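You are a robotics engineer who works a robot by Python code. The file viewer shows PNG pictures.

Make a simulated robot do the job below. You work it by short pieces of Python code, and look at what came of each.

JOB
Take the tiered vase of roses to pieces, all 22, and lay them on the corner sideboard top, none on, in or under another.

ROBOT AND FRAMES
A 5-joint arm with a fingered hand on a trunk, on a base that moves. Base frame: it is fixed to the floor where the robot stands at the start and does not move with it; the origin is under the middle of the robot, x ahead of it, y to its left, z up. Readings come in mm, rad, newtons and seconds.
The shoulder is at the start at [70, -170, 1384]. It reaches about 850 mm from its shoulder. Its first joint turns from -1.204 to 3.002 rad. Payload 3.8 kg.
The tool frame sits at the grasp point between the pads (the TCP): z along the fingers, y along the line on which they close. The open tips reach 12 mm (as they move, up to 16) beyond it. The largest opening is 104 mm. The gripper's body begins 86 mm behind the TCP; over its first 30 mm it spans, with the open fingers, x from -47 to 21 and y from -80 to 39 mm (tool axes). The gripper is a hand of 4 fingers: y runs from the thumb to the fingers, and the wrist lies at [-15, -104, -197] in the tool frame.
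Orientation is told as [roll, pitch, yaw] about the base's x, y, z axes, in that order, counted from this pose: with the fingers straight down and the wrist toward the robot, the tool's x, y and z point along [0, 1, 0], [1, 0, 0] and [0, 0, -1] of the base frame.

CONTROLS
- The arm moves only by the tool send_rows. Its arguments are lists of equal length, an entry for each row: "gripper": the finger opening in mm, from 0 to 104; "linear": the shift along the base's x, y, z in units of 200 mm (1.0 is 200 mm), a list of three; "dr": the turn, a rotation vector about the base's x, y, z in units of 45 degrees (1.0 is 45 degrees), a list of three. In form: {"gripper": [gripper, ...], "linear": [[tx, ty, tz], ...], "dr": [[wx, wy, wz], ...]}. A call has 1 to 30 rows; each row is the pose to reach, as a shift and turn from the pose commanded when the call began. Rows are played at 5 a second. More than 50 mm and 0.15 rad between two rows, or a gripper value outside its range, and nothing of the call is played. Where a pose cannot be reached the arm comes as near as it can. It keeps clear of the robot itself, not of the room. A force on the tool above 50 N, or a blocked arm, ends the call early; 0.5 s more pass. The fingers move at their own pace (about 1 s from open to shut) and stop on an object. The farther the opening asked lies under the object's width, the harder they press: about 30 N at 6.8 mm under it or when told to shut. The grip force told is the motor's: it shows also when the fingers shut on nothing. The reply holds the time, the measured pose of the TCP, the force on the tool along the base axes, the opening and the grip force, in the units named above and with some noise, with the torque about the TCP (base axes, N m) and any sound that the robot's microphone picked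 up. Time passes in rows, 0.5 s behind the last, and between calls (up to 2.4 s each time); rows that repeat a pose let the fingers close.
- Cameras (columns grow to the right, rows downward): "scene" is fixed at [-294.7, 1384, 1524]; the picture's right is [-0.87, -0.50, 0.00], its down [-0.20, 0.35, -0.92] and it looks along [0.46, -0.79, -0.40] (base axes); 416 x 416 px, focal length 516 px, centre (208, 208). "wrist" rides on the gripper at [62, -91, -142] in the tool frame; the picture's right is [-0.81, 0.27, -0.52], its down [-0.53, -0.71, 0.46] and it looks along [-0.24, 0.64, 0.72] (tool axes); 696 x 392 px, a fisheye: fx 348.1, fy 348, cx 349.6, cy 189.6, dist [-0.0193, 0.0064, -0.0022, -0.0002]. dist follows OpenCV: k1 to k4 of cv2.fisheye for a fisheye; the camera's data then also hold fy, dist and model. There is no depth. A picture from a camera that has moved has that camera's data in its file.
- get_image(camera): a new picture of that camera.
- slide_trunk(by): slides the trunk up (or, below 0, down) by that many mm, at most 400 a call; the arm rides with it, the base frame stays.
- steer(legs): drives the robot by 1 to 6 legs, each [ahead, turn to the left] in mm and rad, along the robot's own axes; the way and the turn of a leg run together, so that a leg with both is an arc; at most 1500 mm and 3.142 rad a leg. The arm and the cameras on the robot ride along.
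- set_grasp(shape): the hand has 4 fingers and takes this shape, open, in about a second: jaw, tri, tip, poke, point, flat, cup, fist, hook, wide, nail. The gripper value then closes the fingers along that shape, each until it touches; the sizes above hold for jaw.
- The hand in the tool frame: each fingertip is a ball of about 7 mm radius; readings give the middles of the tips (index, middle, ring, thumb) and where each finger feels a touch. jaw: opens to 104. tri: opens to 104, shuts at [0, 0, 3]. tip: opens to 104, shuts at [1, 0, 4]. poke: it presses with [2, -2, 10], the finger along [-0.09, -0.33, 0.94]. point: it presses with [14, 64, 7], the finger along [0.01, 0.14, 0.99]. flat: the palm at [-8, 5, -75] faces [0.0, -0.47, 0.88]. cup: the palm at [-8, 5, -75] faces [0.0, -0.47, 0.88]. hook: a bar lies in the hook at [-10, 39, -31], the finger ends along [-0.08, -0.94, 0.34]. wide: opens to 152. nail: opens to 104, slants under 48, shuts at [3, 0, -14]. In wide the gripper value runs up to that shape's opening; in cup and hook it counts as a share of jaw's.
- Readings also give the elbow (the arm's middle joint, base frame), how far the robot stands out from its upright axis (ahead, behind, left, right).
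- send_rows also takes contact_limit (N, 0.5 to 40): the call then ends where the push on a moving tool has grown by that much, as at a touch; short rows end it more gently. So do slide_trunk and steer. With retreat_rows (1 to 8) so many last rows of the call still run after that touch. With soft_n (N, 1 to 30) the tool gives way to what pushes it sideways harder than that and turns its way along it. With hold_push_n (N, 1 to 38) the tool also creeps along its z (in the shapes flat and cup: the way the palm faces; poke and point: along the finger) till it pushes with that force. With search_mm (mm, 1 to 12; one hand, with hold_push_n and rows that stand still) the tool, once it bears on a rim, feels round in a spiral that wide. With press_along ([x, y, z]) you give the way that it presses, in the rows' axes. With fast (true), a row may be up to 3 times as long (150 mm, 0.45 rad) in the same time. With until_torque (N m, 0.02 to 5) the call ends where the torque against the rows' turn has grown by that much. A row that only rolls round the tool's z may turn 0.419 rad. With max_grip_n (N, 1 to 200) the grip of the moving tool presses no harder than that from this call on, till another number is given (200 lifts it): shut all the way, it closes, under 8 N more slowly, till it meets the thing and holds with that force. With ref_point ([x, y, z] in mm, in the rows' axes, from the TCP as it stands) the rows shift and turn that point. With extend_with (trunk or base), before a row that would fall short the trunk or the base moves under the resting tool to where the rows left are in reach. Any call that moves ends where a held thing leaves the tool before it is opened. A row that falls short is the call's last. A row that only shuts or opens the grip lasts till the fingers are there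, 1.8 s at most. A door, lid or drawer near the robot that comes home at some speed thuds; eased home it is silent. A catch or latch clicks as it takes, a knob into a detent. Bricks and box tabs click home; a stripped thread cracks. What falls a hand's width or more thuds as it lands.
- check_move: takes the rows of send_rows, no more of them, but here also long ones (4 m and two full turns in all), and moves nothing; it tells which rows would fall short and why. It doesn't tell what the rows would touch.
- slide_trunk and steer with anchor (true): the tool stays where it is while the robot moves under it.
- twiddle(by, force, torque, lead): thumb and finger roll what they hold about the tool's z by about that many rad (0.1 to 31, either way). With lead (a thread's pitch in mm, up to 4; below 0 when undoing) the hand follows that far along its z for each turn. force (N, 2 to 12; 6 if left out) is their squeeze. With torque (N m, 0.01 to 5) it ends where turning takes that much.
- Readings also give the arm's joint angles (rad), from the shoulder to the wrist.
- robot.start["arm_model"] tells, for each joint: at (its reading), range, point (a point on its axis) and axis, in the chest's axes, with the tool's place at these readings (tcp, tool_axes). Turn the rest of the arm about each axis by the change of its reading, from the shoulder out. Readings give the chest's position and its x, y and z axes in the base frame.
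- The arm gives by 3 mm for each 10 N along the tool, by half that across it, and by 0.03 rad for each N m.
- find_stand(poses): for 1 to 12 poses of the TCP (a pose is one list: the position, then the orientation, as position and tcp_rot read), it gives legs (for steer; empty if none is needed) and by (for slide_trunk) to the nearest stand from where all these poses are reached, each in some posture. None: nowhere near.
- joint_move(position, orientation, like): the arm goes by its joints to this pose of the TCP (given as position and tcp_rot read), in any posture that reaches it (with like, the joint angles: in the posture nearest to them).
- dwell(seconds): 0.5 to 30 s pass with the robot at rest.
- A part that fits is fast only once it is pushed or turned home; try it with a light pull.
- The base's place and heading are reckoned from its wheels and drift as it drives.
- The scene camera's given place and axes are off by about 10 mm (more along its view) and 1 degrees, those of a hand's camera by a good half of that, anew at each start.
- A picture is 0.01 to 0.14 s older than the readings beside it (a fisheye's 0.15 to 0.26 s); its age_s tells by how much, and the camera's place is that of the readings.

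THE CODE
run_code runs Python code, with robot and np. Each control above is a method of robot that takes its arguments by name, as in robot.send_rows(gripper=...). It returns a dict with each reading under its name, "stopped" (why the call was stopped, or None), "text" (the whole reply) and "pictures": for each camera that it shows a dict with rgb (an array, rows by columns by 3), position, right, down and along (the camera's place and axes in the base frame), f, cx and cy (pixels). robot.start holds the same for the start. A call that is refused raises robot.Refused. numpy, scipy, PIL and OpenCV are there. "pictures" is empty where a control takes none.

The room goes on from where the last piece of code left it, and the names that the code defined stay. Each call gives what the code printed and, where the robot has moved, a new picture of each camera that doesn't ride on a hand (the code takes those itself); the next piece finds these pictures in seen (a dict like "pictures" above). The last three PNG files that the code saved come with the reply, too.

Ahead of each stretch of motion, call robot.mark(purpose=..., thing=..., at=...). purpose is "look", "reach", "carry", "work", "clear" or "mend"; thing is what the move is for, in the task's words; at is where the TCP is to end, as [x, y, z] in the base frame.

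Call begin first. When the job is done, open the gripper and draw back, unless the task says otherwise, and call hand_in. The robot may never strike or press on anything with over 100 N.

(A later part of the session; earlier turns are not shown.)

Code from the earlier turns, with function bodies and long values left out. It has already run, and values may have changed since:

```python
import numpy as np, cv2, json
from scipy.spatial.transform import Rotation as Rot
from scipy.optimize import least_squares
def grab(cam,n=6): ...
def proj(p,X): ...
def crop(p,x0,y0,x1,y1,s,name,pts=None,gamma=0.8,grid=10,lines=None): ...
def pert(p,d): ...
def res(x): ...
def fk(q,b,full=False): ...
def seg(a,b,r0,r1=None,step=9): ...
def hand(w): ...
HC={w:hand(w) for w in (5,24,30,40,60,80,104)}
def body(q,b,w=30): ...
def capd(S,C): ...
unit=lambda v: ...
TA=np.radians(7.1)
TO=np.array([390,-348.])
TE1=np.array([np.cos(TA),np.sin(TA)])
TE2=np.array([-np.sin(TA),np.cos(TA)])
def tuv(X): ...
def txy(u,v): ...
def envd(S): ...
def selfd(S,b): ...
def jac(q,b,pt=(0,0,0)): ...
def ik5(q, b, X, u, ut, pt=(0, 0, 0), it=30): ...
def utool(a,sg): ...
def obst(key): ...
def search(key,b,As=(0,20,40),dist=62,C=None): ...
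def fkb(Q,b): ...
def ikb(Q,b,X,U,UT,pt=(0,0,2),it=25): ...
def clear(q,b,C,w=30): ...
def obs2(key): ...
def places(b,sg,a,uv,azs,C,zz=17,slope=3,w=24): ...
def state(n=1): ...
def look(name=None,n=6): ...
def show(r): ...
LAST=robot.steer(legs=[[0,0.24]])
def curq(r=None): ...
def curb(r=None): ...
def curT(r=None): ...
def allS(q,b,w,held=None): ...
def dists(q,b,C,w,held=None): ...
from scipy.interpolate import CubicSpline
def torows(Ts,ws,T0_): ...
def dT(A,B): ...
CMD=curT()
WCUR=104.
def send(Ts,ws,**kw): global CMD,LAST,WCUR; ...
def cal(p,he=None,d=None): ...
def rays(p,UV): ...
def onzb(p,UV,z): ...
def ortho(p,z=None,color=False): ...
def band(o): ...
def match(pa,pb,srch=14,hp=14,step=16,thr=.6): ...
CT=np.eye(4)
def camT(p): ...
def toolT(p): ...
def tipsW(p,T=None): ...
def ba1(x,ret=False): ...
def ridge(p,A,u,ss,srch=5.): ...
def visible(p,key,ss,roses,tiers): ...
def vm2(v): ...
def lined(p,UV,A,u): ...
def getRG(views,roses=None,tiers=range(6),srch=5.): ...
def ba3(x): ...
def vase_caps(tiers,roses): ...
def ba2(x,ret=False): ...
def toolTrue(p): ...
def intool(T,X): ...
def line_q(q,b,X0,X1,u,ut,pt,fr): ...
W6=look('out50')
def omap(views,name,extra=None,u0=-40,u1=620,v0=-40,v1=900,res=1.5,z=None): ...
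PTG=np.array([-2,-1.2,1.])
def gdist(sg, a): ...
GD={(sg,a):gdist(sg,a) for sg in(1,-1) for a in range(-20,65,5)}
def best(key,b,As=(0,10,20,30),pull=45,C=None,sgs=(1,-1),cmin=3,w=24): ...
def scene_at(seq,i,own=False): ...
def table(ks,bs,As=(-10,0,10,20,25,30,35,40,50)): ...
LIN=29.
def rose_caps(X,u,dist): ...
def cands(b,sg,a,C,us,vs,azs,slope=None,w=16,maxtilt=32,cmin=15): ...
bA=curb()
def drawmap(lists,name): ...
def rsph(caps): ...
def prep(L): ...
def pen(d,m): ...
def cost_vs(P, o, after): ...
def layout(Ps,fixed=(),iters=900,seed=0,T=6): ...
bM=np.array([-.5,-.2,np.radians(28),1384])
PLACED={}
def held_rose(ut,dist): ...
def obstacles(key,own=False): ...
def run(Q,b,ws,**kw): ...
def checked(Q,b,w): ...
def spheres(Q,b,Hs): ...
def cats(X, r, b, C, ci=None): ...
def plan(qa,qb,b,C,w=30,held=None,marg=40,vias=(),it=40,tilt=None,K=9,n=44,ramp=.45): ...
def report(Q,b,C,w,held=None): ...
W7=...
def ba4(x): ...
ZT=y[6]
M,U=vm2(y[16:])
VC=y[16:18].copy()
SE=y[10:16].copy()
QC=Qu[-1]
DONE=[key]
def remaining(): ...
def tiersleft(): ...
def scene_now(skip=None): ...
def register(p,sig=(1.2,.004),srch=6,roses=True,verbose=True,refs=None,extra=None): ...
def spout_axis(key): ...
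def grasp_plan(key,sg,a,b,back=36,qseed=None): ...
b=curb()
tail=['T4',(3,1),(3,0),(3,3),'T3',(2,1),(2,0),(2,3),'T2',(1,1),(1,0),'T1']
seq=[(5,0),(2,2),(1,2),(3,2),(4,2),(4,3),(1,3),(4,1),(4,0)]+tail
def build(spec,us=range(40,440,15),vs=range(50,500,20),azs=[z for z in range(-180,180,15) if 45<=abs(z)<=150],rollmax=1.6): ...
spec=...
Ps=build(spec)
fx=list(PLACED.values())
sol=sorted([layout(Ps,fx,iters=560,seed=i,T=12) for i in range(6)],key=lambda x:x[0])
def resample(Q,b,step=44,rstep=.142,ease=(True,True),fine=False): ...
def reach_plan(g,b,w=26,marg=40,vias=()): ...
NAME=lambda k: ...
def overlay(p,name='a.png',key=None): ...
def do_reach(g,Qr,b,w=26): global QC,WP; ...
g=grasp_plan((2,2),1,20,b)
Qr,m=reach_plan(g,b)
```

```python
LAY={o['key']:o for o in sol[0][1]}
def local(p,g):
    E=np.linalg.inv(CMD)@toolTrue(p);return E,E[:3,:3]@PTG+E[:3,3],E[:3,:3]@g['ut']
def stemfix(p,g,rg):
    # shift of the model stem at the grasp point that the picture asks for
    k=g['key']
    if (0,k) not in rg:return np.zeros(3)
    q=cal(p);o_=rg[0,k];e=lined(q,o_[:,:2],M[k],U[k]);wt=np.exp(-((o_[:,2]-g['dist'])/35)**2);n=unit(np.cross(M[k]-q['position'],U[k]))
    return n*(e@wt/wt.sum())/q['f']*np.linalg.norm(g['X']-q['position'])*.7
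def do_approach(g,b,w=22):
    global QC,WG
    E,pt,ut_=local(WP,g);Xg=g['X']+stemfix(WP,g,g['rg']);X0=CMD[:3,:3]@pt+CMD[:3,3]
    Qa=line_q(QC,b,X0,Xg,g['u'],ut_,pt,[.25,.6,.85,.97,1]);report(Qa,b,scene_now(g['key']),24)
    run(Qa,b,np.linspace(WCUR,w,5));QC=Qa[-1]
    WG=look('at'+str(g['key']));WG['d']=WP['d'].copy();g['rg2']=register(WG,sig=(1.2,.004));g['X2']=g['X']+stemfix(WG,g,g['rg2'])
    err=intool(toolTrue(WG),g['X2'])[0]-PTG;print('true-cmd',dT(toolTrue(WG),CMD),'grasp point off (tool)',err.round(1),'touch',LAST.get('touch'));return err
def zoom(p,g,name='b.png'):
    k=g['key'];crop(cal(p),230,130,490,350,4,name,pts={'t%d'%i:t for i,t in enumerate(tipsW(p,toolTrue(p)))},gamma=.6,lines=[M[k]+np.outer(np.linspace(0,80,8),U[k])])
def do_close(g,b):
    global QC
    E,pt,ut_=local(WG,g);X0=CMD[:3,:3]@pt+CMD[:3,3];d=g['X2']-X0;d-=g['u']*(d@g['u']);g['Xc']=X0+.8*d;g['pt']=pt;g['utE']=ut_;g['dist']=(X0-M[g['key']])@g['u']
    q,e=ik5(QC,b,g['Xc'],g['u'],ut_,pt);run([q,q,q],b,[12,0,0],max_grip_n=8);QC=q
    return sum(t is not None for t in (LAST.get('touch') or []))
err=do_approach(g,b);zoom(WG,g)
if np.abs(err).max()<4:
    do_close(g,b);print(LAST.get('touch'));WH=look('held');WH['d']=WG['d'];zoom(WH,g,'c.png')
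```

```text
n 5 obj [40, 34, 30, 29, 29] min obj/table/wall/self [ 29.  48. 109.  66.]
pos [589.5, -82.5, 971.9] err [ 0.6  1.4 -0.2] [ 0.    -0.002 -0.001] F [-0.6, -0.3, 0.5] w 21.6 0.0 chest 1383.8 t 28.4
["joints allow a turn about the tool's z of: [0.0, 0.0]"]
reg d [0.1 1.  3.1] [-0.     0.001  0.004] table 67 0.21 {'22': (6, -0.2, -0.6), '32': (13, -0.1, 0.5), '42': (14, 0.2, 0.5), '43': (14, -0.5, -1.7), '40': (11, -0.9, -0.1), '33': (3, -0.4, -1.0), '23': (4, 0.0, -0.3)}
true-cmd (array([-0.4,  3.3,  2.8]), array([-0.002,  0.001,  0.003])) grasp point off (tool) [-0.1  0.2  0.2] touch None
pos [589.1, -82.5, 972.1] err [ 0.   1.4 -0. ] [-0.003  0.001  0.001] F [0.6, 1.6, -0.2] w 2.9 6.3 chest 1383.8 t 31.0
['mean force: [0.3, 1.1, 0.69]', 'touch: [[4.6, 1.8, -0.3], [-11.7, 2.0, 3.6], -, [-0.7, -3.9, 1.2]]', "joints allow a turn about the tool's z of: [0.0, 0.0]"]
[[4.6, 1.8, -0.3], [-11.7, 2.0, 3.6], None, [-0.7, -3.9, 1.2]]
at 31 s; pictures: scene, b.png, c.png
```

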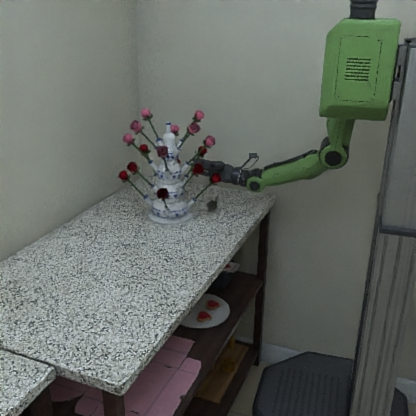

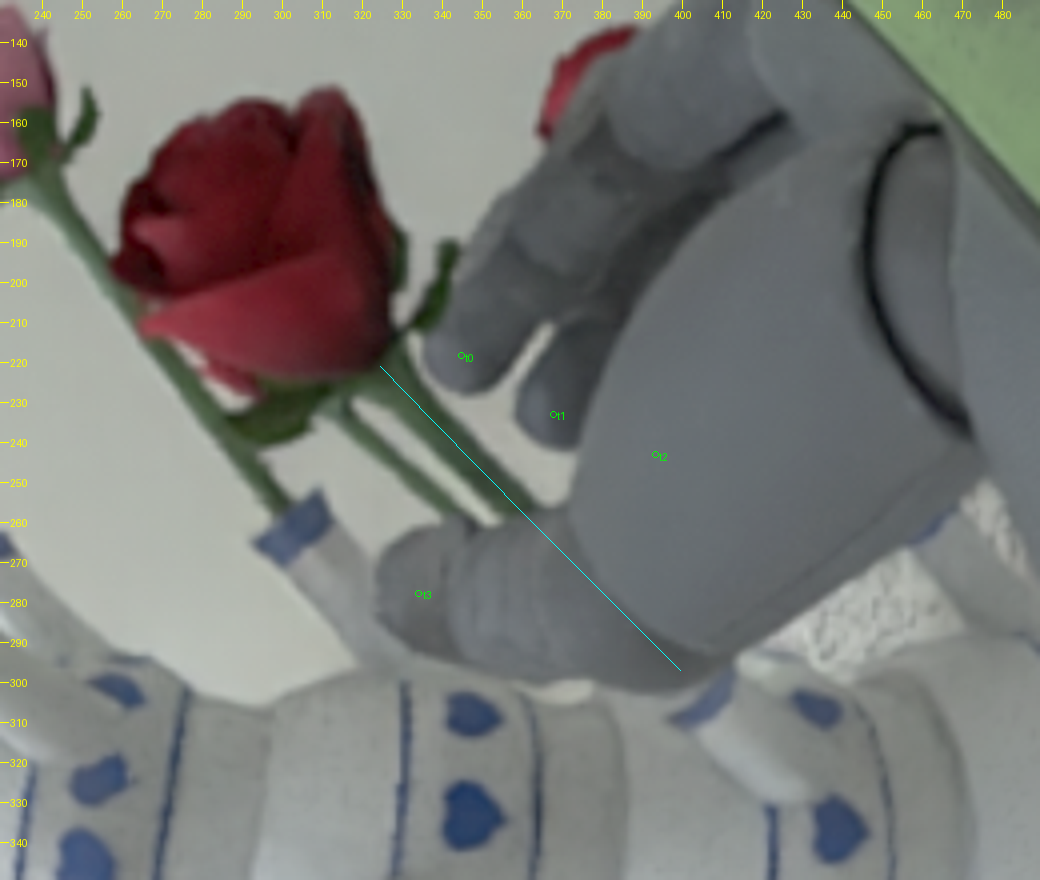

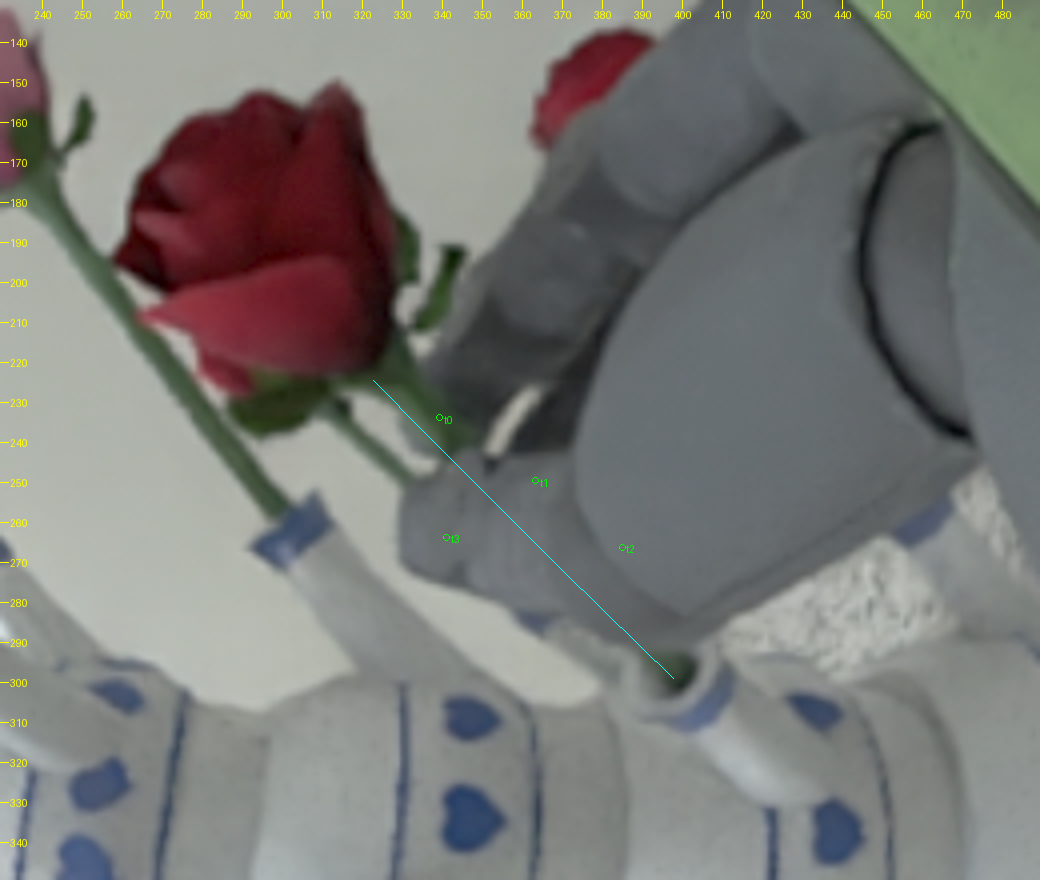

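```python
def do_pull(g,b,o,L=42):
    global QC
    robot.mark(purpose='carry',thing=NAME(g['key']),at=o['X'].round().tolist())
    Qp=line_q(QC,b,g['Xc'],g['Xc']+L*g['u'],g['u'],g['utE'],g['pt'],np.linspace(0,1,7)[1:]);run(Qp,b,0,contact_limit=3.5);QC=Qp[-1]
    if LAST['stopped']:return False
    DONE.append(g['key']);return sum(t is not None for t in (LAST.get('touch') or []))>=2
def carry_plan(g,o,b,marg=42,up=32,vias=()):
    C=scene_now();hd=held_rose(g['ut'],g['dist']);X=o['X']+[0,0,1.]
    qf,e=ik5(o['q'],b,X,o['u'],g['ut'],PTG);Qd=line_q(qf,b,X,X+[0,0,up],o['u'],g['ut'],PTG,[.3,.65,1])[::-1]
    # leave along the stem a little farther before swinging away
    Q=plan(QC,Qd[0],b,C,w=5,held=hd,marg=marg,vias=vias,ramp=.55)
    Qr=resample(Q,b,ease=(True,False));n=len(Qr);Qr=np.vstack([Qr,line_q(Qd[0],b,X+[0,0,up],X,o['u'],g['ut'],PTG,[.55,.87,1])])
    m=report(Qr[:n],b,C,5,hd);o['Xf']=X;return Qr,m
def do_lay(g,o,Qr,b,up=36):
    global QC,WL
    run(Qr,b,0);QC=Qr[-1]
    if LAST['stopped']:return False
    robot.mark(purpose='clear',thing=NAME(g['key']),at=(o['Xf']+[0,0,up]).round().tolist())
    Qu=line_q(QC,b,o['Xf'],o['Xf']+[0,0,up],o['u'],g['ut'],PTG,[0,.25,.7,1]);run(Qu,b,[16,18,21,24]);QC=Qu[-1]
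    PLACED[g['key']]=o;WL=look('laid'+str(g['key']))
    crop(cal(WL),0,0,696,392,2,'l.png',gamma=.7,grid=20,lines=[np.linspace(x['caps'][0,:3],x['caps'][0,3:6],5) for x in PLACED.values()]);return True
o=LAY[g['key']];print(o['g'],o['sg'],o['a'])
if do_pull(g,b,o):
    WO=look('out');crop(cal(WO),0,0,696,392,2,'a.png',gamma=.7,grid=20)
    Qr,m=carry_plan(g,o,b)
    for q in Qr[::2]:print(q,fk(q,b)[:3,3].round())
```

```text
[ 55. 170. 105.] 1 20
pos [579.5, -108.1, 1003.3] err [-0.9  2.2 -0.3] [0.001 0.007 0.   ] F [-0.8, -1.0, -0.1] w 0.7 5.3 chest 1383.8 t 33.3
['touch: [[15.7, 16.8, -34.3], [-10.2, 1.1, 3.2], -, [-1.3, -2.9, -0.2]]', "joints allow a turn about the tool's z of: [0.0, 0.0]"]
n 18 obj [9, 25, 43, 58, 65, 60, 56, 48, 44, 42, 43, 44, 42, 42, 45, 53, 57, 66] min obj/table/wall/self [ 9. 35. 42. 88.]
[-0.109  0.291  1.359  0.47   2.169] [ 580. -111.  999.]
[-0.156  0.325  1.448  0.311  1.942] [ 576. -116.  980.]
[-0.193  0.354  1.532  0.153  1.708] [ 571. -121.  963.]
[-0.222  0.375  1.61   0.     1.464] [ 565. -127.  946.]
[-0.242  0.386  1.678 -0.144  1.209] [ 557. -134.  931.]
[-0.258  0.388  1.738 -0.279  0.944] [ 547. -142.  917.]
[-0.276  0.381  1.795 -0.408  0.669] [ 532. -150.  904.]
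[-0.306  0.365  1.858 -0.536  0.389] [ 509. -158.  891.]
[-0.378  0.335  1.945 -0.69   0.124] [ 461. -165.  873.]
[-0.409  0.287  1.907 -0.752  0.003] [ 424. -170.  836.]
[-0.394  0.271  1.854 -0.727 -0.017] [ 424. -170.  821.]
at 33 s; pictures: scene, a.png
```

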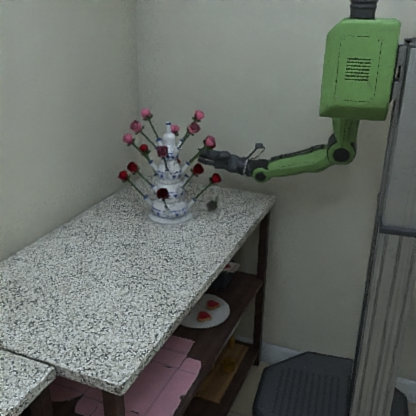

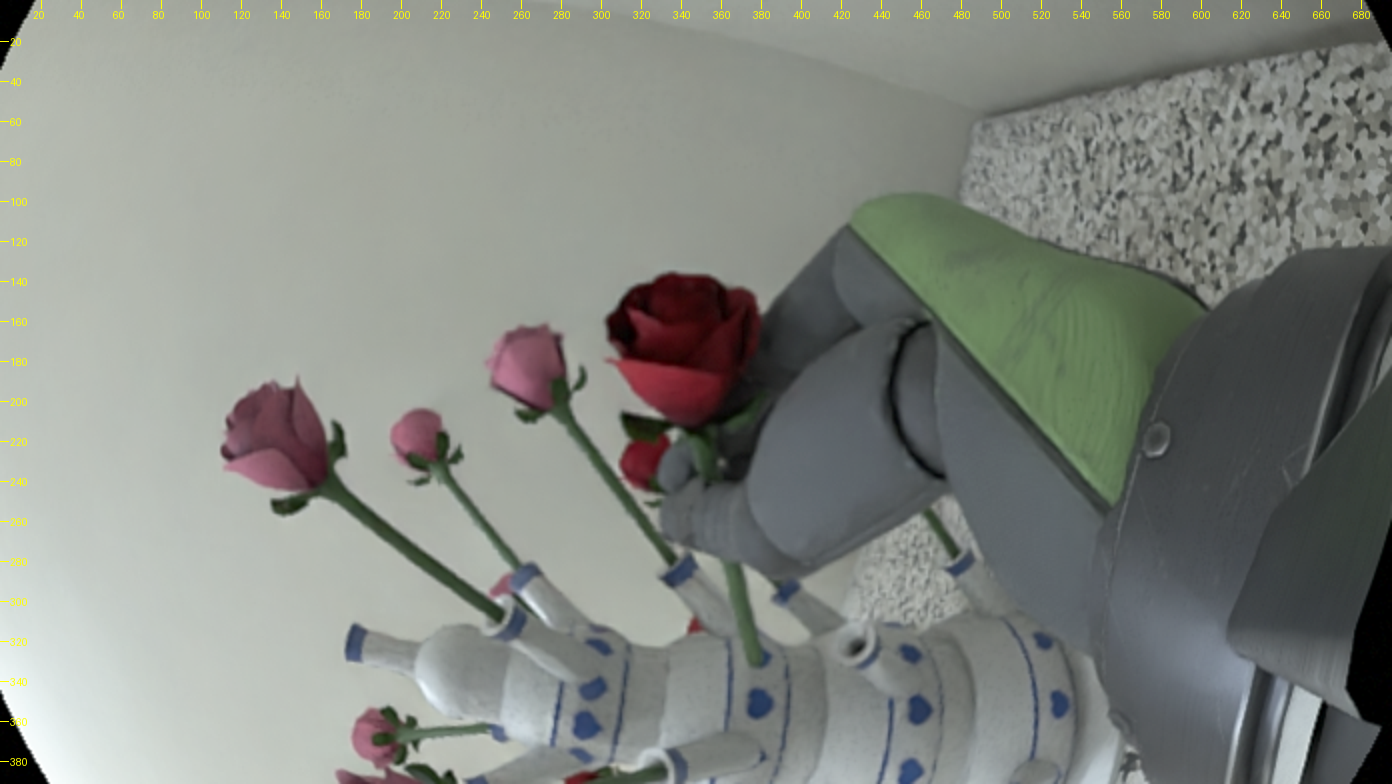

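```python
def camtool(p):
    q=dict(p);T=CT@np.linalg.inv(camT(p))@camT(cal(p,None,np.zeros(6)));q['position']=T[:3,3];q['right'],q['down'],q['along']=T[:3,:3].T;return q
def inhand(p,tip,head,stem=(),x0=(0,0,0,.6,0,55)):
    q=camtool(p)
    def mod(x):
        ut=unit([np.cos(x[3])*np.cos(x[4]),np.sin(x[4]),-np.sin(x[3])*np.cos(x[4])]);return ut,x[:3]-(x[5]+LIN)*ut,x[:3]+(100-x[5])*ut
    def r(x):
        ut,t,h=mod(x);e=[(x[:3]-[-3,-1,1])/[1,1,2.5],[(x[5]-x0[5])/4,x[4]/.15]]
        if tip is not None:e.append((proj(q,t)[0]-tip)/1.)
        if head is not None:e.append((proj(q,h)[0]-head)/3)
        if len(stem):e.append(lined(q,np.array(stem,float),x[:3],ut)/1.)
        return np.concatenate(e)
    f=least_squares(r,np.array(x0,float));ut,t,h=mod(f.x);print('pt',f.x[:3].round(1),'a',np.degrees(f.x[3]).round(),'side',np.degrees(f.x[4]).round(),'dist',f.x[5].round(),'cost',round(f.cost,1),'head',h.round());return f.x,ut
print(LAST['fingertips'])
xh,uth=inhand(WO,(379,331),(343,174),[(352,228),(368,285)])
inhand(W6,(415,319),(299,188),[(338,233),(395,298)]);inhand(W7,(411,323),(302,188),[(338,233),(392,298)])
crop(cal(WO),280,120,440,350,5,'b.png',gamma=.6)
S3=grab('scene',10);crop(pert(S3,SE),170,120,270,200,12,'c.png',pts={i:t for i,t in enumerate(tipsW(WO))},gamma=.6)
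```

```text
[[5.6, 3.6, 2.9], [-10.8, 5.2, 3.9], [-27.3, 0.4, 0.5], [0.3, -7.7, 1.5]]
pt [-3.8 -0.4 -4.2] a 42.0 side 11.0 dist 54.0 cost 4.9 head [ 30.   8. -35.]
pt [-2.9 -0.7 -0.4] a 22.0 side 3.0 dist 52.0 cost 0.7 head [ 41.   2. -18.]
pt [-2.9 -0.8  0. ] a 24.0 side 5.0 dist 53.0 cost 0.9 head [ 40.   3. -19.]
at 33 s; pictures: b.png, c.png
```

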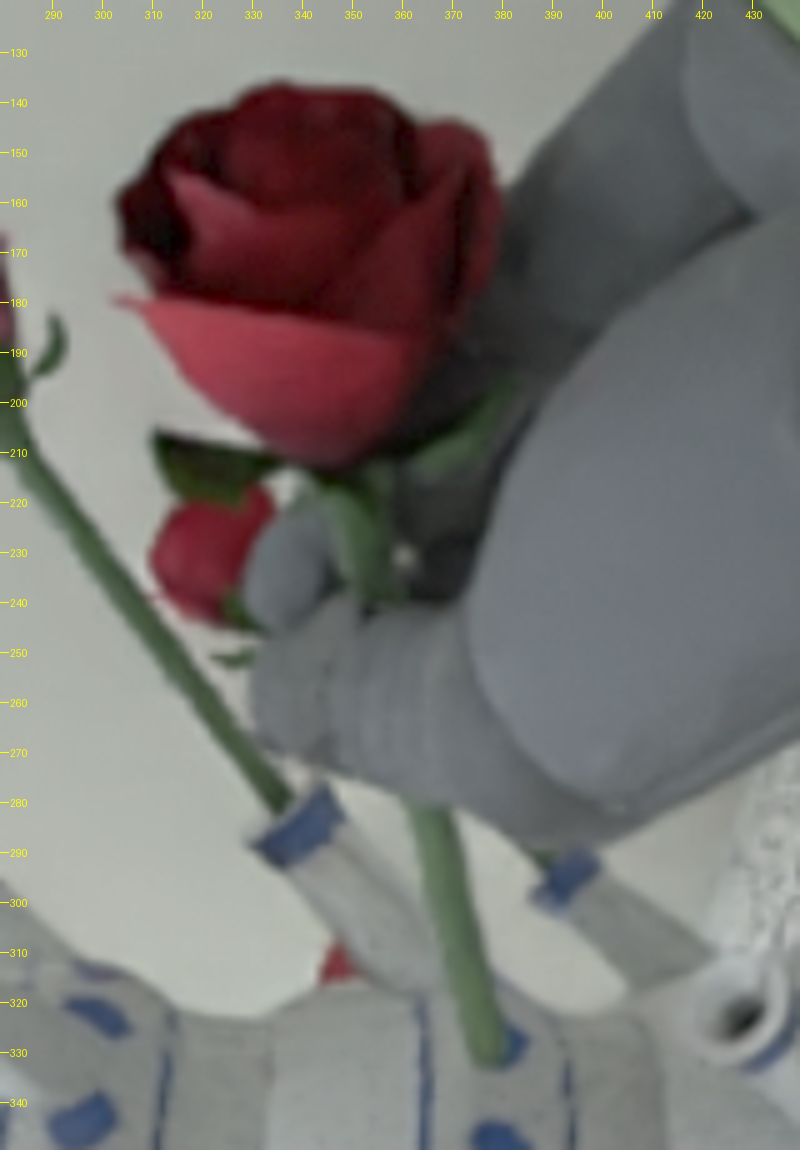

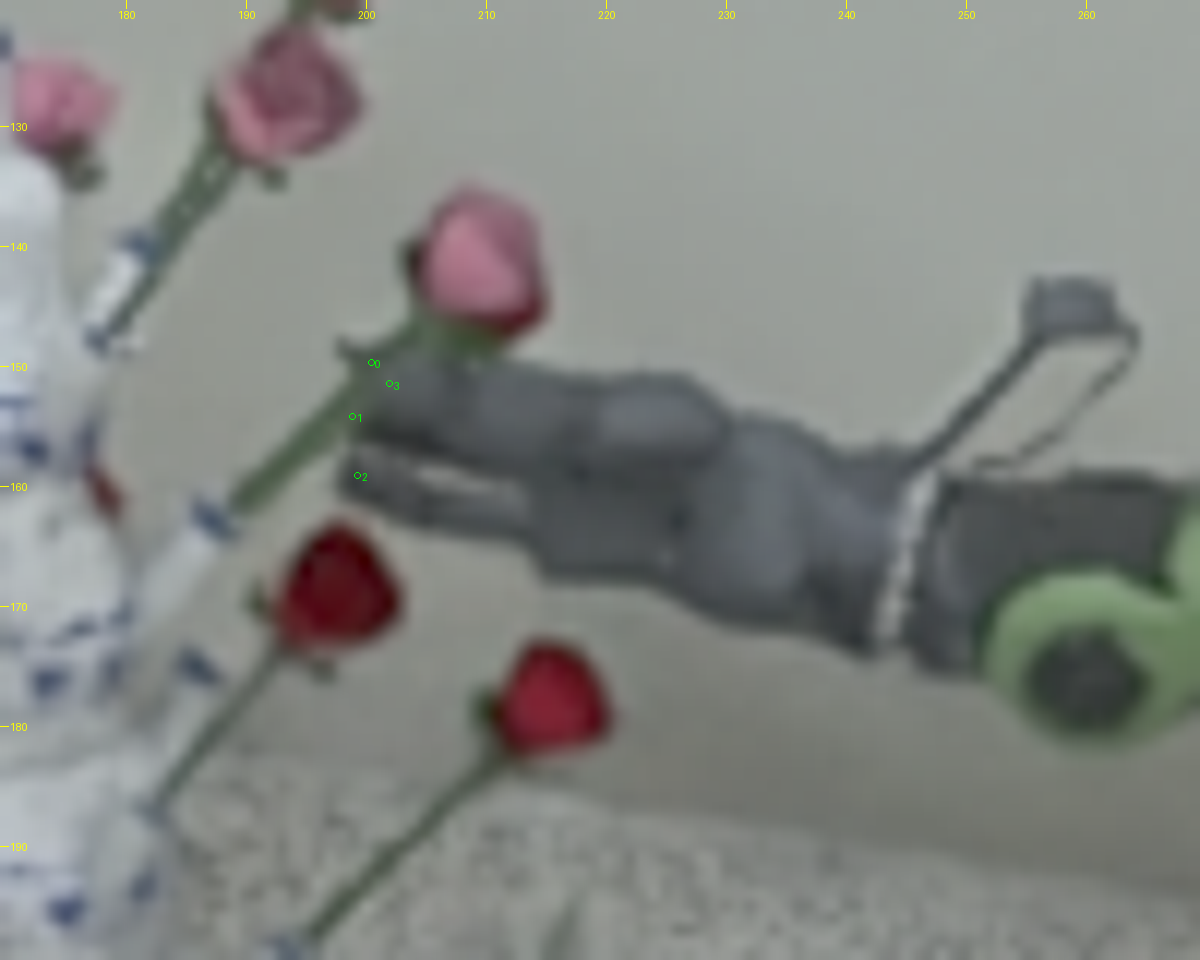

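```python
import inspect
def cands(b,sg,a,C,us,vs,azs,slope=None,w=16,maxtilt=32,cmin=15,ut=None,pt=None,dist=None):
    dist=GD[sg,a]-1 if dist is None else dist;ut=utool(np.radians(a),sg) if ut is None else ut;pt=PTG if pt is None else pt;slope=(5 if a<25 else 8) if slope is None else slope;sl=np.radians(slope)
    G=np.array([(u_,v_,z) for u_ in us for v_ in vs for z in azs],float);az=np.radians(G[:,2])+TA
    Ud=np.c_[np.cos(az)*np.cos(sl),np.sin(az)*np.cos(sl),np.full(len(G),np.sin(sl))];X=np.c_[TO+G[:,:1]*TE1+G[:,1:2]*TE2,np.full(len(G),ZT+20)]
    tp=X-(dist+LIN)*Ud;hd=X+(100-dist)*Ud;a_,b_=tuv(tp),tuv(hd)
    ok=(a_[:,0]>20)&(a_[:,1]>15)&(b_[:,0]>42)&(b_[:,1]>38)&(a_[:,0]<550)&(b_[:,0]<530)
    for t in np.linspace(0,1,5):ok&=np.linalg.norm((tp+(hd-tp)*t)[:,:2]-VC,axis=1)>(92 if t<1 else 110)
    G,Ud,X=G[ok],Ud[ok],X[ok];rel=(np.arctan2(Ud[:,1],Ud[:,0])-b[2]-sg*np.pi/2+np.pi)%(2*np.pi)-np.pi;o=[]
    for sd in([.3,.3,1.4,-1.],[.1,.5,.9,.1]):
        Q=np.c_[np.tile(sd,(len(G),1)),np.clip(-rel,-2.5,2.5)];Q,e=ikb(Q,b,X,Ud,ut,pt,it=18);k=e<.3
        if o:k&=~(o[0][1]&(np.abs(Q-o[0][0]).max(1)<.05))
        o.append((Q,k))
    Q=np.vstack([q[k] for q,k in o]);G,Ud,X=[np.vstack([A[k] for q,k in o]) for A in(G,Ud,X)]
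    R,p,_,_=fkb(Q,b);yy=np.cross(R[:,:,2],Ud);yy/=np.linalg.norm(yy,axis=1)[:,None];k=(np.abs(yy[:,2])<np.sin(np.radians(maxtilt)))&(R[:,2,2]<0);Q,G,Ud,X,R,p=[A[k] for A in(Q,G,Ud,X,R,p)]
    if w not in HC:HC[w]=hand(w)
    Hs,nf=HC[w];low=(R[:,2]@Hs[:,:3].T+p[:,2:3]-Hs[:,3]-ZT);dz=np.maximum(np.maximum(3-low[:,:nf].min(1),14-low[:,nf:].min(1)),np.maximum(-2,(dist+LIN)*np.sin(sl)+4-20))
    X[:,2]+=dz;Q,e=ikb(Q,b,X,Ud,ut,pt,it=5);drop=X[:,2]+(100-dist)*np.sin(sl)-ZT-18;out=[]
    for i in np.where((e<.3)&(drop<18))[0]:
        T,S,nf=body(Q[i],b,w);dw=envd(S)[1].min()
        if dw<cmin-5:continue
        c=min(capd(S[::2],C).min()-2 if len(C) else 99,dw+5,selfd(S,b)+15)
        if c>cmin:out.append(dict(g=G[i],X=X[i],u=Ud[i],q=Q[i],c=c,drop=drop[i],tilt=np.degrees(np.arcsin(T[2,1])),sg=sg,a=a,dist=dist,ut=ut,pt=np.array(pt),S=S[S[:,2]-S[:,3]<ZT+60],caps=rose_caps(np.r_[X[i][:2],ZT+11],unit(Ud[i]*[1,1,0]+[0,0,.1]),dist)))
    return out
def build(spec,us=range(40,440,15),vs=range(50,500,20),azs=[z for z in range(-180,180,15) if 45<=abs(z)<=150],rollmax=1.6,**kw):
    Ps=[]
    for k,b_,ty in spec:
        C=scene_at(seq,seq.index(k));L=[]
        for sg,a in ty:L+=cands(b_,sg,a,C,us,vs,azs,**kw)
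        L=[o for o in L if abs(o['q'][4])<rollmax]
        for o in L:o['key']=k;o['b']=b_;o['pen']=.03*abs(abs(o['g'][2])-100)+.1*max(55-o['g'][0],0)
        Ps.append(prep(L));print(k,len(L),end=';')
    return Ps
PTG=np.array([-2.5,-1.,2.8])
pth=np.array([-5,-.8,0.]);uth=unit([np.cos(.77),np.sin(.16),-np.sin(.77)]);g['ut']=uth;g['pth']=pth;g['dist']=52
Ps=build([((2,2),bA,[(1,40)]),((1,2),bA,[(1,40)])],ut=uth,pt=pth,dist=52)+build(spec[2:]);fx=list(PLACED.values())
sol=sorted([layout(Ps,fx,iters=640,seed=i,T=12) for i in range(6)],key=lambda x:x[0]);print([round(x[0],1) for x in sol])
drawmap([(round(x[0]),x[1]+fx) for x in sol],'m.png')
for o in sol[0][1]:print(o['key'],o['sg'],o['g'],'c %.0f drop %.0f tilt %.0f'%(o['c'],o['drop'],o['tilt']),o['q'])
```

```text
(2, 2) 90;(1, 2) 132;(3, 2) 453;(4, 2) 858;(4, 3) 455;(1, 3) 540;(4, 1) 540;(4, 0) 536;[np.float64(12.8), np.float64(13.1), np.float64(15.4), np.float64(15.9), np.float64(17.9), np.float64(21.1)]
(2, 2) 1 [ 70. 110. 120.] c 35 drop 7 tilt 7 [-0.459  0.402  1.699 -0.281 -0.371]
(1, 2) 1 [145. 110. 120.] c 53 drop 8 tilt 20 [-0.274  0.367  1.441  0.004 -0.308]
(3, 2) 1 [ 85. 290.  90.] c 27 drop 4 tilt 0 [-0.225  0.004  1.797 -0.914  0.15 ]
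(4, 2) 1 [235. 190.  90.] c 38 drop 4 tilt 6 [ 0.15   0.187  1.341 -0.758  0.146]
(4, 3) -1 [ 280.  110. -105.] c 60 drop 5 tilt 20 [ 0.19   0.319  1.085 -0.315  0.465]
(1, 3) 1 [130. 410. 105.] c 28 drop 4 tilt 4 [-0.158  0.004  1.711 -0.831  0.138]
(4, 1) 1 [400. 150.  75.] c 33 drop 4 tilt 14 [ 0.573  0.437  0.433 -0.212  0.584]
(4, 0) 1 [340. 110.  75.] c 36 drop 4 tilt 7 [ 0.327  0.501  0.88  -0.624  0.593]
at 33 s; pictures: m.png
```

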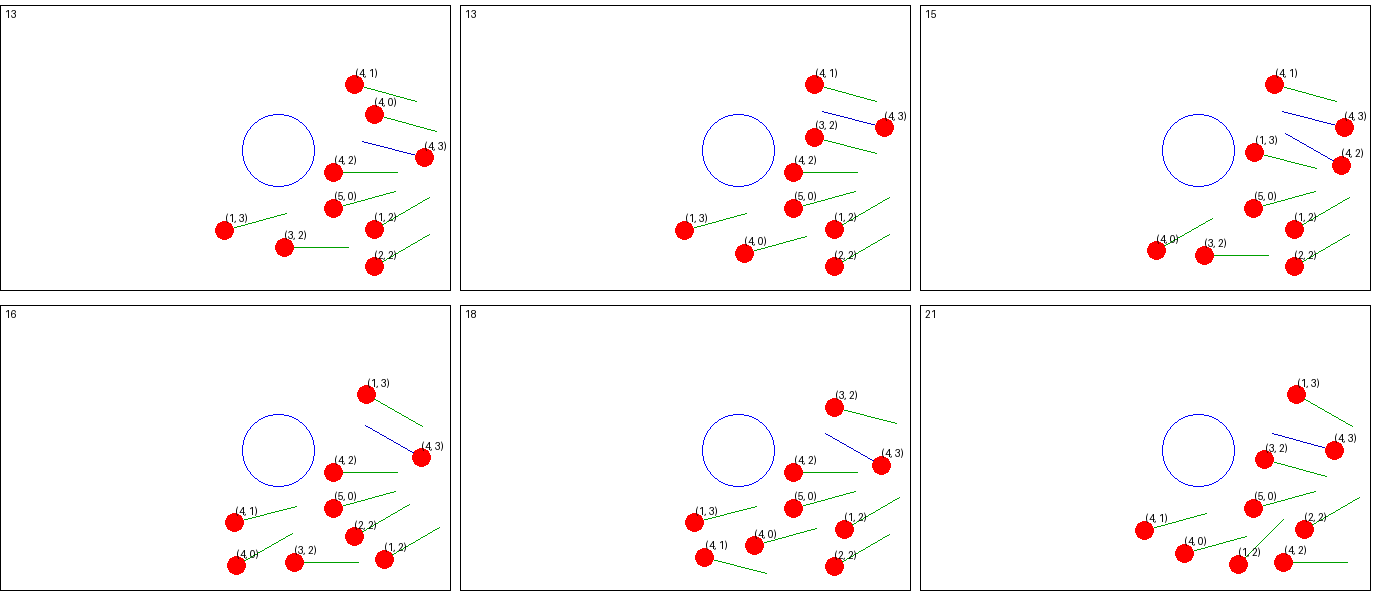

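```python
LAY={o['key']:o for o in sol[0][1]};o=LAY[g['key']]
def held_rose(ut,dist,pt=None):
    pt=PTG if pt is None else pt;return np.vstack([seg(pt-(dist+LIN)*ut,pt+(80-dist)*ut,3,step=12),[[*(pt+(100-dist)*ut),20]]])
def carry_plan(g,o,b,marg=42,up=30,vias=(),stop=False):
    C=scene_now();ut,pt=o['ut'],o['pt'];hd=held_rose(ut,g['dist'],pt);X=o['X']+[0,0,1.]
    qf,e=ik5(o['q'],b,X,o['u'],ut,pt);qu=line_q(qf,b,X,X+[0,0,up],o['u'],ut,pt,[.3,.65,1])[-1]
    Q=plan(QC,qu,b,C,w=5,held=hd,marg=marg,vias=vias,ramp=.55)
    Qr=resample(Q,b,ease=(True,stop));m=report(Qr,b,C,5,hd);o['Xf']=X;o['Qd']=line_q(qu,b,X+[0,0,up],X,o['u'],ut,pt,[.55,.87,1] if not stop else [.35,.75,.94,1])
    return (Qr if stop else np.vstack([Qr,o['Qd']])),m
def do_lay(g,o,Qr,b,up=36):
    global QC,WL
    run(Qr,b,0);QC=Qr[-1]
    if LAST['stopped']:return False
    robot.mark(purpose='clear',thing=NAME(g['key']),at=(o['Xf']+[0,0,up]).round().tolist())
    Qu=line_q(QC,b,o['Xf'],o['Xf']+[0,0,up],o['u'],o['ut'],o['pt'],[0,.25,.7,1]);run(Qu,b,[18,20,22,24]);QC=Qu[-1]
    PLACED[g['key']]=o;WL=look('laid'+str(g['key']));WL['d']=DB.copy() if 'DB' in globals() else np.zeros(6)
    crop(cal(WL),0,0,696,392,2,'l.png',gamma=.7,grid=20,lines=[np.linspace(x['caps'][0,:3],x['caps'][0,3:6],5) for x in PLACED.values()]);return True
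def handview(p,o,name='b.png'):
    q=camtool(p);crop(q,230,100,530,380,4,name,gamma=.65,lines=[o['pt']+np.outer(np.linspace(-o['dist']-LIN,100-o['dist'],6),o['ut'])])
Qr,m=carry_plan(g,o,b,stop=True)
if m[0]>5 and checked(Qr,b,0):
    run(Qr,b,0);QC=Qr[-1];WO=look('preplace');handview(WO,o)
```

```text
n 23 obj [25, 27, 28, 31, 36, 43, 53, 62, 70, 78, 69, 60, 53, 48, 44, 42, 42, 46, 46, 51, 72, 86, 93] min obj/table/wall/self [25. 34. 13. 89.]
pos [441.8, -224.8, 848.2] err [-2.   1.8  0.5] [0.002 0.003 0.001] F [0.4, -0.3, -0.8] w 0.2 5.4 chest 1383.8 t 38.4
['touch: [-, [-9.9, -0.6, 3.4], -, [-1.3, -2.5, -0.2]]', "joints allow a turn about the tool's z of: [0.0, 0.0]"]
at 38 s; pictures: scene, b.png
```

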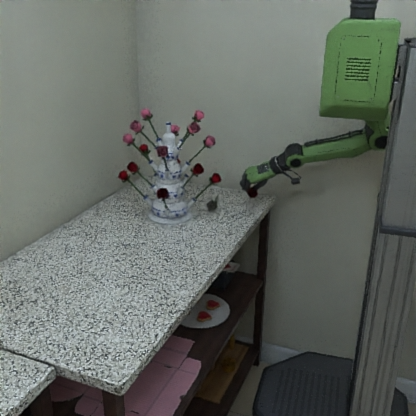

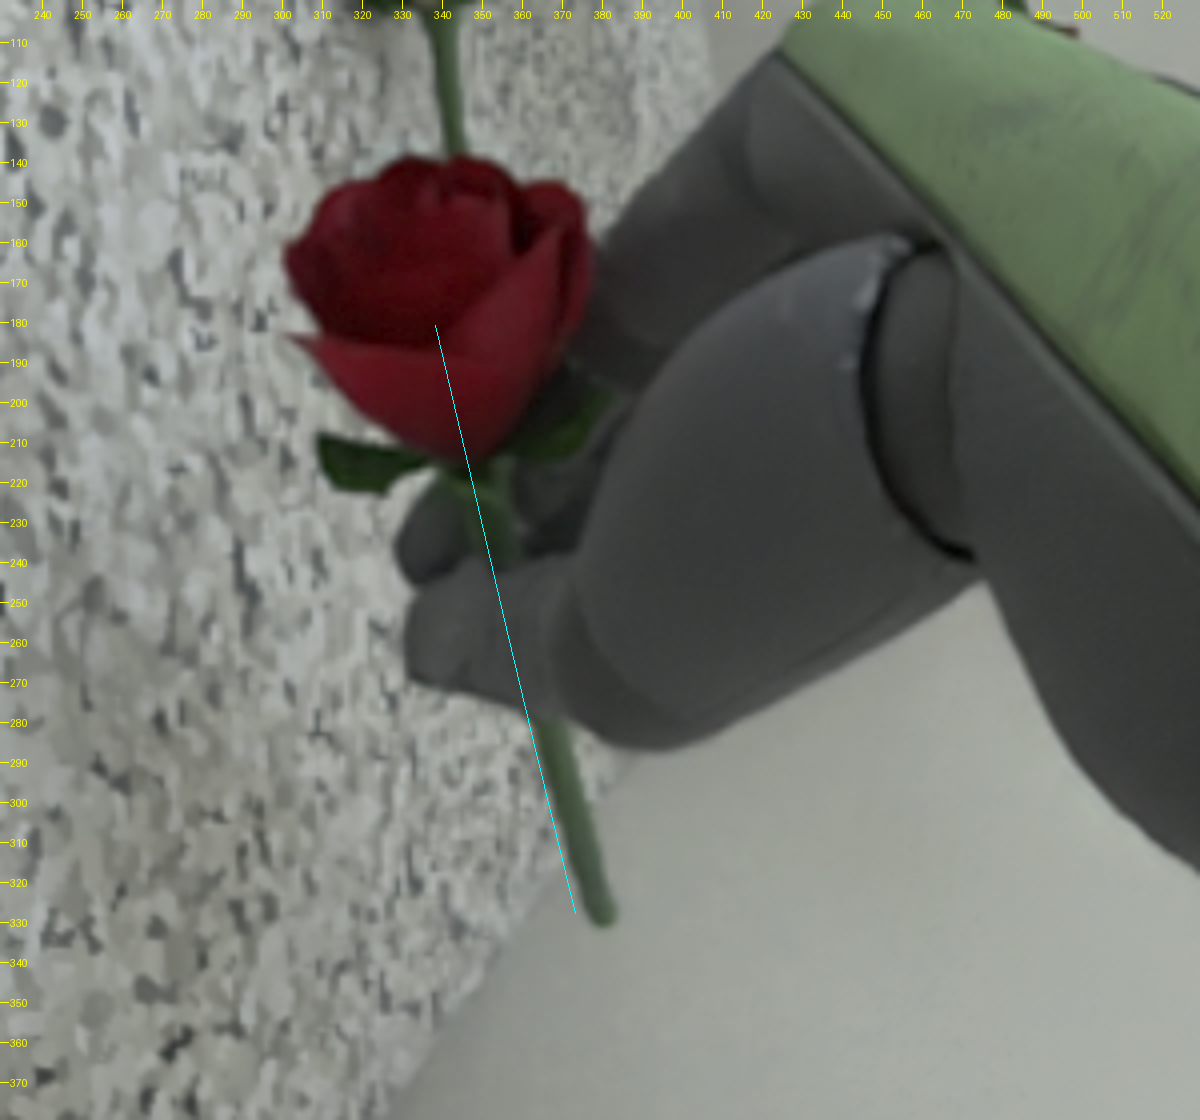

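```python
do_lay(g,o,o['Qd'],b)
```

```text
pos [444.1, -225.5, 817.4] err [ 0.3  1.1 -0.3] [ 0.001 -0.001  0.002] F [0.2, 0.2, -0.6] w 0.2 5.4 chest 1383.8 t 39.6
['touch: [-, [-10.6, -0.2, 2.9], -, [-1.0, -3.2, 0.1]]', "joints allow a turn about the tool's z of: [0.0, 0.0]"]
pos [442.9, -225.5, 853.6] err [-0.9  1.1 -0.1] [0.004 0.001 0.002] F [0.2, 0.0, -0.2] w 23.3 0.2 chest 1383.8 t 41.7
["joints allow a turn about the tool's z of: [0.0, 0.0]"]
at 42 s; pictures: scene, l.png
```

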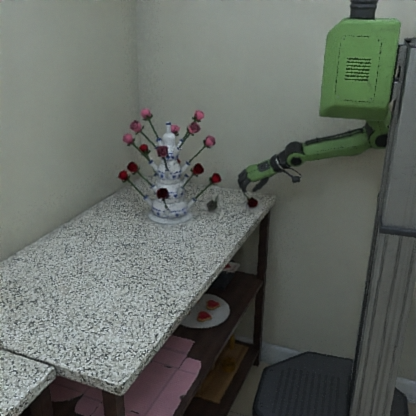

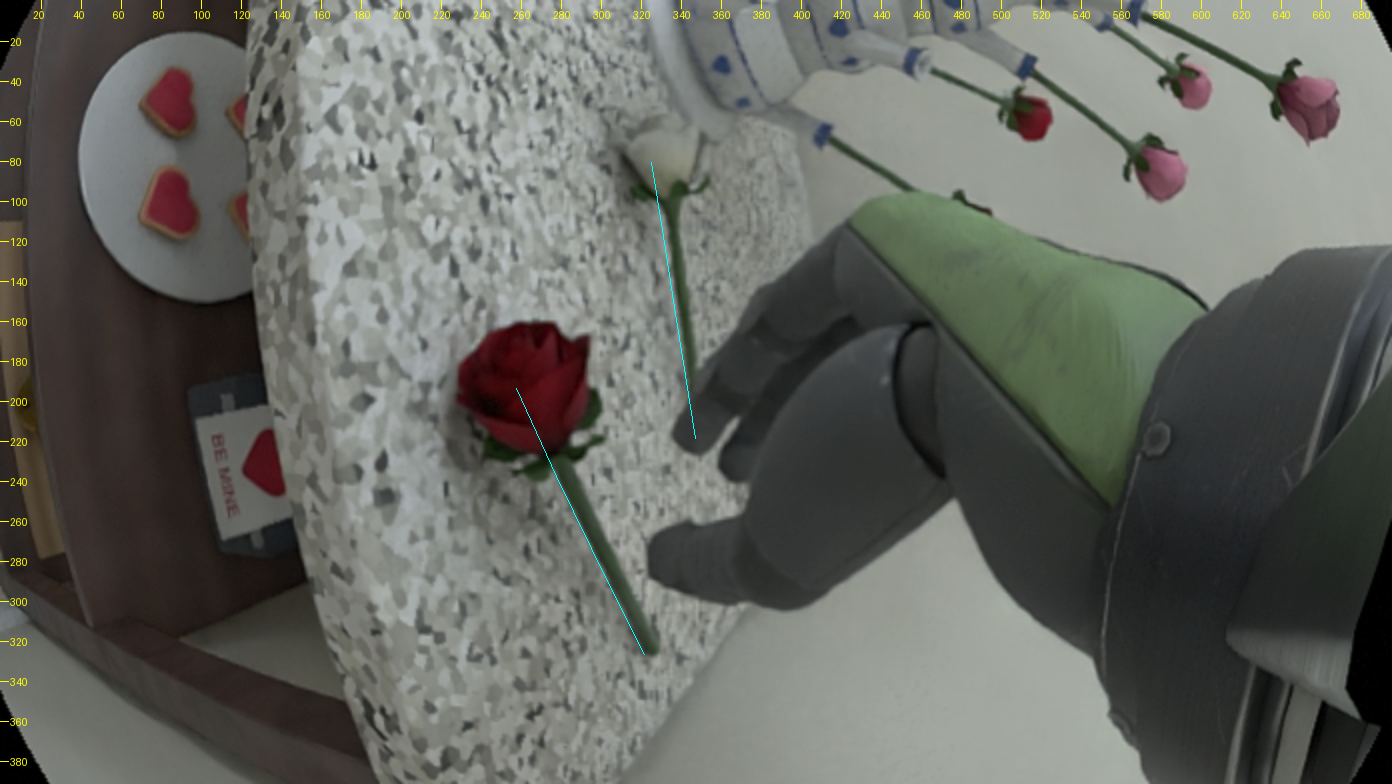

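```python
def grasp_plan(key,sg,a,b,back=36,qseed=None,ut=None,pt=None,dist=None):
    C=scene_now(key);o=best(key,b,As=(a,),C=C,sgs=(sg,),cmin=0)
    if qseed is not None:o.sort(key=lambda x:np.abs(x[4]-qseed).sum())
    g=dict(key=key,sg=sg,a=a,ut=utool(np.radians(a),sg) if ut is None else ut,pt0=PTG.copy() if pt is None else np.array(pt,float),dist=GD[sg,a]-1 if dist is None else dist,u=spout_axis(key));g['X']=M[key]+g['dist']*g['u']
    g['q'],e=ik5(o[0][4],b,g['X'],g['u'],g['ut'],g['pt0']);T=fk(g['q'],b);n=unit(T[:3,2]-g['u']*(T[:3,2]@g['u']));bst=None
    for da in(0,.25,-.25,.5,-.5):
        dr=unit(n+da*g['u']);qp,e2=ik5(g['q'],b,g['X']-back*dr,g['u'],g['ut'],g['pt0'])
        if e2>.3:continue
        Call=scene_now();c=min(clear(qp,b,Call,26),clear((qp+g['q'])/2,b,Call,26)+14,25)-4*abs(da)
        if bst is None or c>bst[0]:bst=(c,qp,dr,da)
    qe,e3=ik5(g['q'],b,g['X']+44*g['u'],g['u'],g['ut'],g['pt0'])
    g['qp']=bst[1];g['dr']=bst[2];print(key,'grasp',o[0][:4],'e %.2f %.2f'%(e,e3),g['q'],'clear',dists(g['q'],b,C,24)[1].round(),'pre',g['qp'],round(bst[0]),bst[3],'z',T[:3,2].round(2));return g
def local(p,g):
    E=np.linalg.inv(CMD)@toolTrue(p);return E,E[:3,:3]@g['pt0']+E[:3,3],E[:3,:3]@g['ut']
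def do_approach(g,b,w=22):
    global QC,WG
    E,pt,ut_=local(WP,g);Xg=g['X']+stemfix(WP,g,g['rg']);X0=CMD[:3,:3]@pt+CMD[:3,3]
    Qa=line_q(QC,b,X0,Xg,g['u'],ut_,pt,[.25,.6,.85,.97,1]);report(Qa,b,scene_now(g['key']),24)
    run(Qa,b,np.linspace(WCUR,w,5));QC=Qa[-1]
    WG=look('at'+str(g['key']));WG['d']=WP['d'].copy();g['rg2']=register(WG,sig=(1.2,.004));g['X2']=g['X']+stemfix(WG,g,g['rg2'])
    err=intool(toolTrue(WG),g['X2'])[0]-g['pt0'];print('true-cmd',dT(toolTrue(WG),CMD),'grasp point off (tool)',err.round(1),'touch',LAST.get('touch'));return err
def do_close(g,b):
    global QC
    E,pt,ut_=local(WG,g);X0=CMD[:3,:3]@pt+CMD[:3,3];d=g['X2']-X0;d-=g['u']*(d@g['u']);g['Xc']=X0+.8*d;g['pt']=pt;g['utE']=ut_;g['dist']=(X0-M[g['key']])@g['u']
    q,e=ik5(QC,b,g['Xc'],g['u'],ut_,pt);run([q,q],b,[12,0],max_grip_n=8);QC=q
    return sum(t is not None for t in (LAST.get('touch') or []))
g=grasp_plan((1,2),1,40,b,ut=unit([np.cos(.73),np.sin(.12),-np.sin(.73)]),pt=(-5,-1,1),dist=51);Qr,m=reach_plan(g,b)
if m[0]>14 and m[1]>12 and checked(Qr,b,26):do_reach(g,Qr,b)
```

```text
(1, 2) grasp (29, 1, 40, 2) e 0.00 0.00 [-0.112  0.042  1.089  0.838  1.176] clear [ 34.  25. 160.  36.] pre [-0.104  0.089  0.972  0.95   1.212] 12 0 z [ 0.67  0.74 -0.06]
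n 19 obj [35, 46, 48, 48, 47, 46, 45, 43, 42, 43, 46, 50, 43, 35, 25, 19, 18, 18, 17] min obj/table/wall/self [17. 12. 18. 46.]
pos [500.1, -50.9, 890.4] err [-1.1  1.6 -0.7] [ 0.001 -0.001 -0.001] F [0.1, -0.1, -0.7] w 25.5 0.0 chest 1383.8 t 45.9
["joints allow a turn about the tool's z of: [0.0, 0.0]"]
reg d [0.2 3.9 1.7] [-0.005  0.006 -0.009] table 60 0.24 {'12': (11, -0.5, -0.8), '32': (14, -0.1, -0.5), '42': (12, 1.6, -0.5), '41': (14, -0.4, 0.5), '40': (13, -0.3, 0.1), '31': (7, -0.2, -0.1), '33': (13, 0.1, -0.2), '21': (13, -0.3, 0.1), '11': (14, -0.5, 0.3)}
true-cmd (array([-1.2,  4. ,  1.8]), array([-0.004,  0.006, -0.01 ]))
at 46 s; pictures: scene, a.png
```

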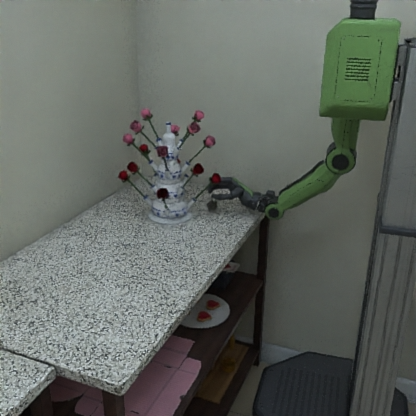

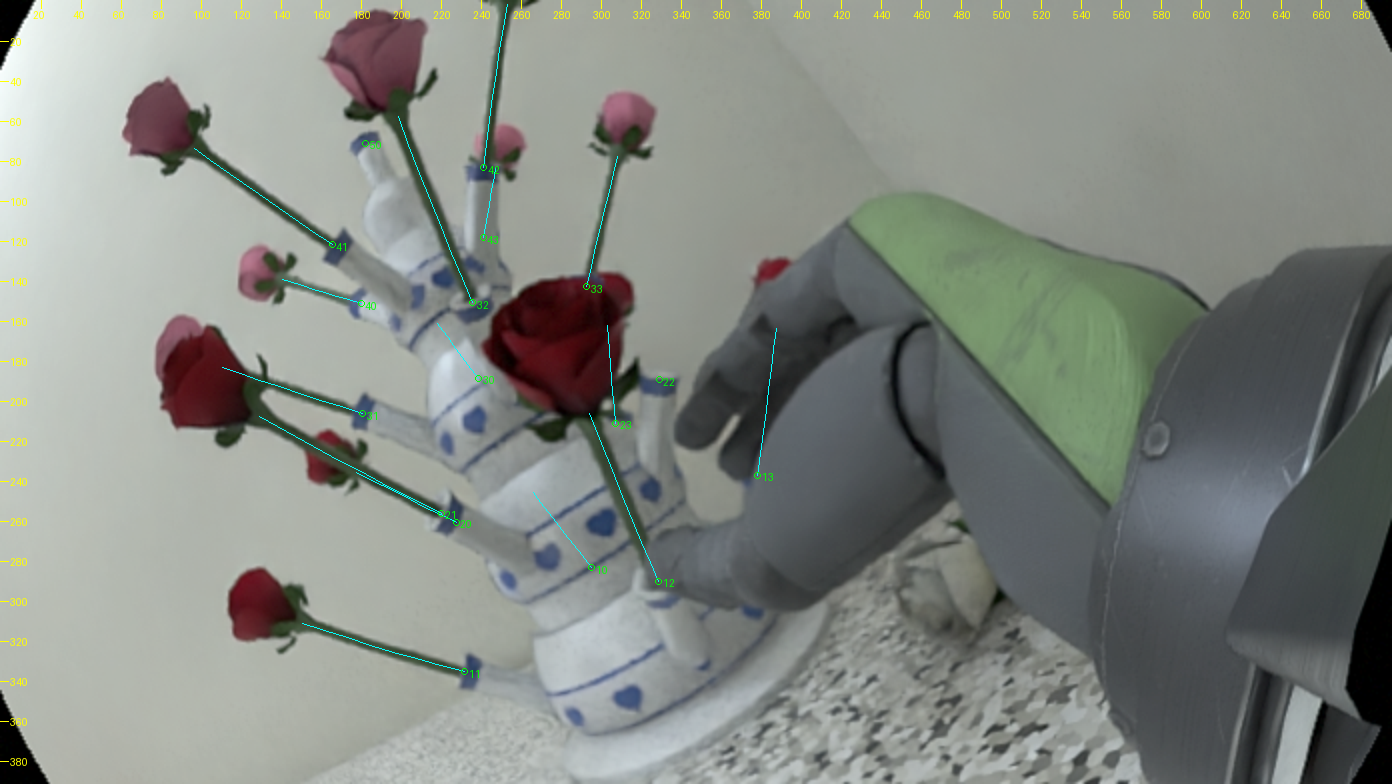

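```python
def pick(g,o,b,nmin=2):
    global WO
    err=do_approach(g,b);zoom(WG,g,'c.png')
    if np.abs(err).max()>4 or LAST.get('touch') or LAST['stopped']:print('not closed');return False
    if do_close(g,b)<nmin:print('few touches');return False
    ok=do_pull(g,b,o);WO=look('out');handview(WO,o);return ok
o=LAY[g['key']];pick(g,o,b)
```

```text
n 5 obj [30, 39, 37, 36, 35] min obj/table/wall/self [ 30.  14. 148.  38.]
pos [514.2, -29.2, 910.0] err [-1.3  0.9 -0.3] [-0.001  0.003 -0.002] F [0.1, 0.2, -0.2] w 23.7 0.0 chest 1383.8 t 47.4
["joints allow a turn about the tool's z of: [0.0, 0.0]"]
reg d [0.9 1.3 2.4] [-0.003  0.003  0.003] table 59 0.32 {'12': (5, 0.3, -0.2), '32': (14, -0.2, 0.3), '42': (12, -1.6, 0.1), '41': (14, -0.3, 1.1), '40': (13, -0.9, -0.2), '31': (6, -0.8, -0.5), '33': (13, 0.0, -0.7), '21': (14, -0.8, -0.1), '11': (14, -1.3, -0.2)}
true-cmd (array([0.1, 3. , 0.7]), array([-0.005,  0.006, -0.001])) grasp point off (tool) [ 1.6 -0.7 -0.4] touch None
pos [513.8, -28.6, 909.9] err [-1.3  0.6 -0.5] [0.004 0.005 0.   ] F [1.1, 0.5, -0.6] w 1.1 5.5 chest 1383.8 t 49.0
['touch: [[4.4, 1.1, -3.3], [-10.7, 0.8, 3.3], -, [-0.8, -3.4, 1.2]]', "joints allow a turn about the tool's z of: [0.0, 0.0]"]
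pos [488.1, -41.3, 943.0] err [-1.8  0.3  1.4] [ 0.003  0.003 -0.003] F [0.1, 0.5, 0.3] w 0.0 7.9 chest 1383.8 t 51.1
['touch: [[6.9, 1.2, -12.7], [-10.8, 0.3, 5.4], -, [-0.4, -5.3, -0.2]]', "joints allow a turn about the tool's z of: [0.0, 0.0]"]
at 51 s; pictures: scene, c.png, b.png
```

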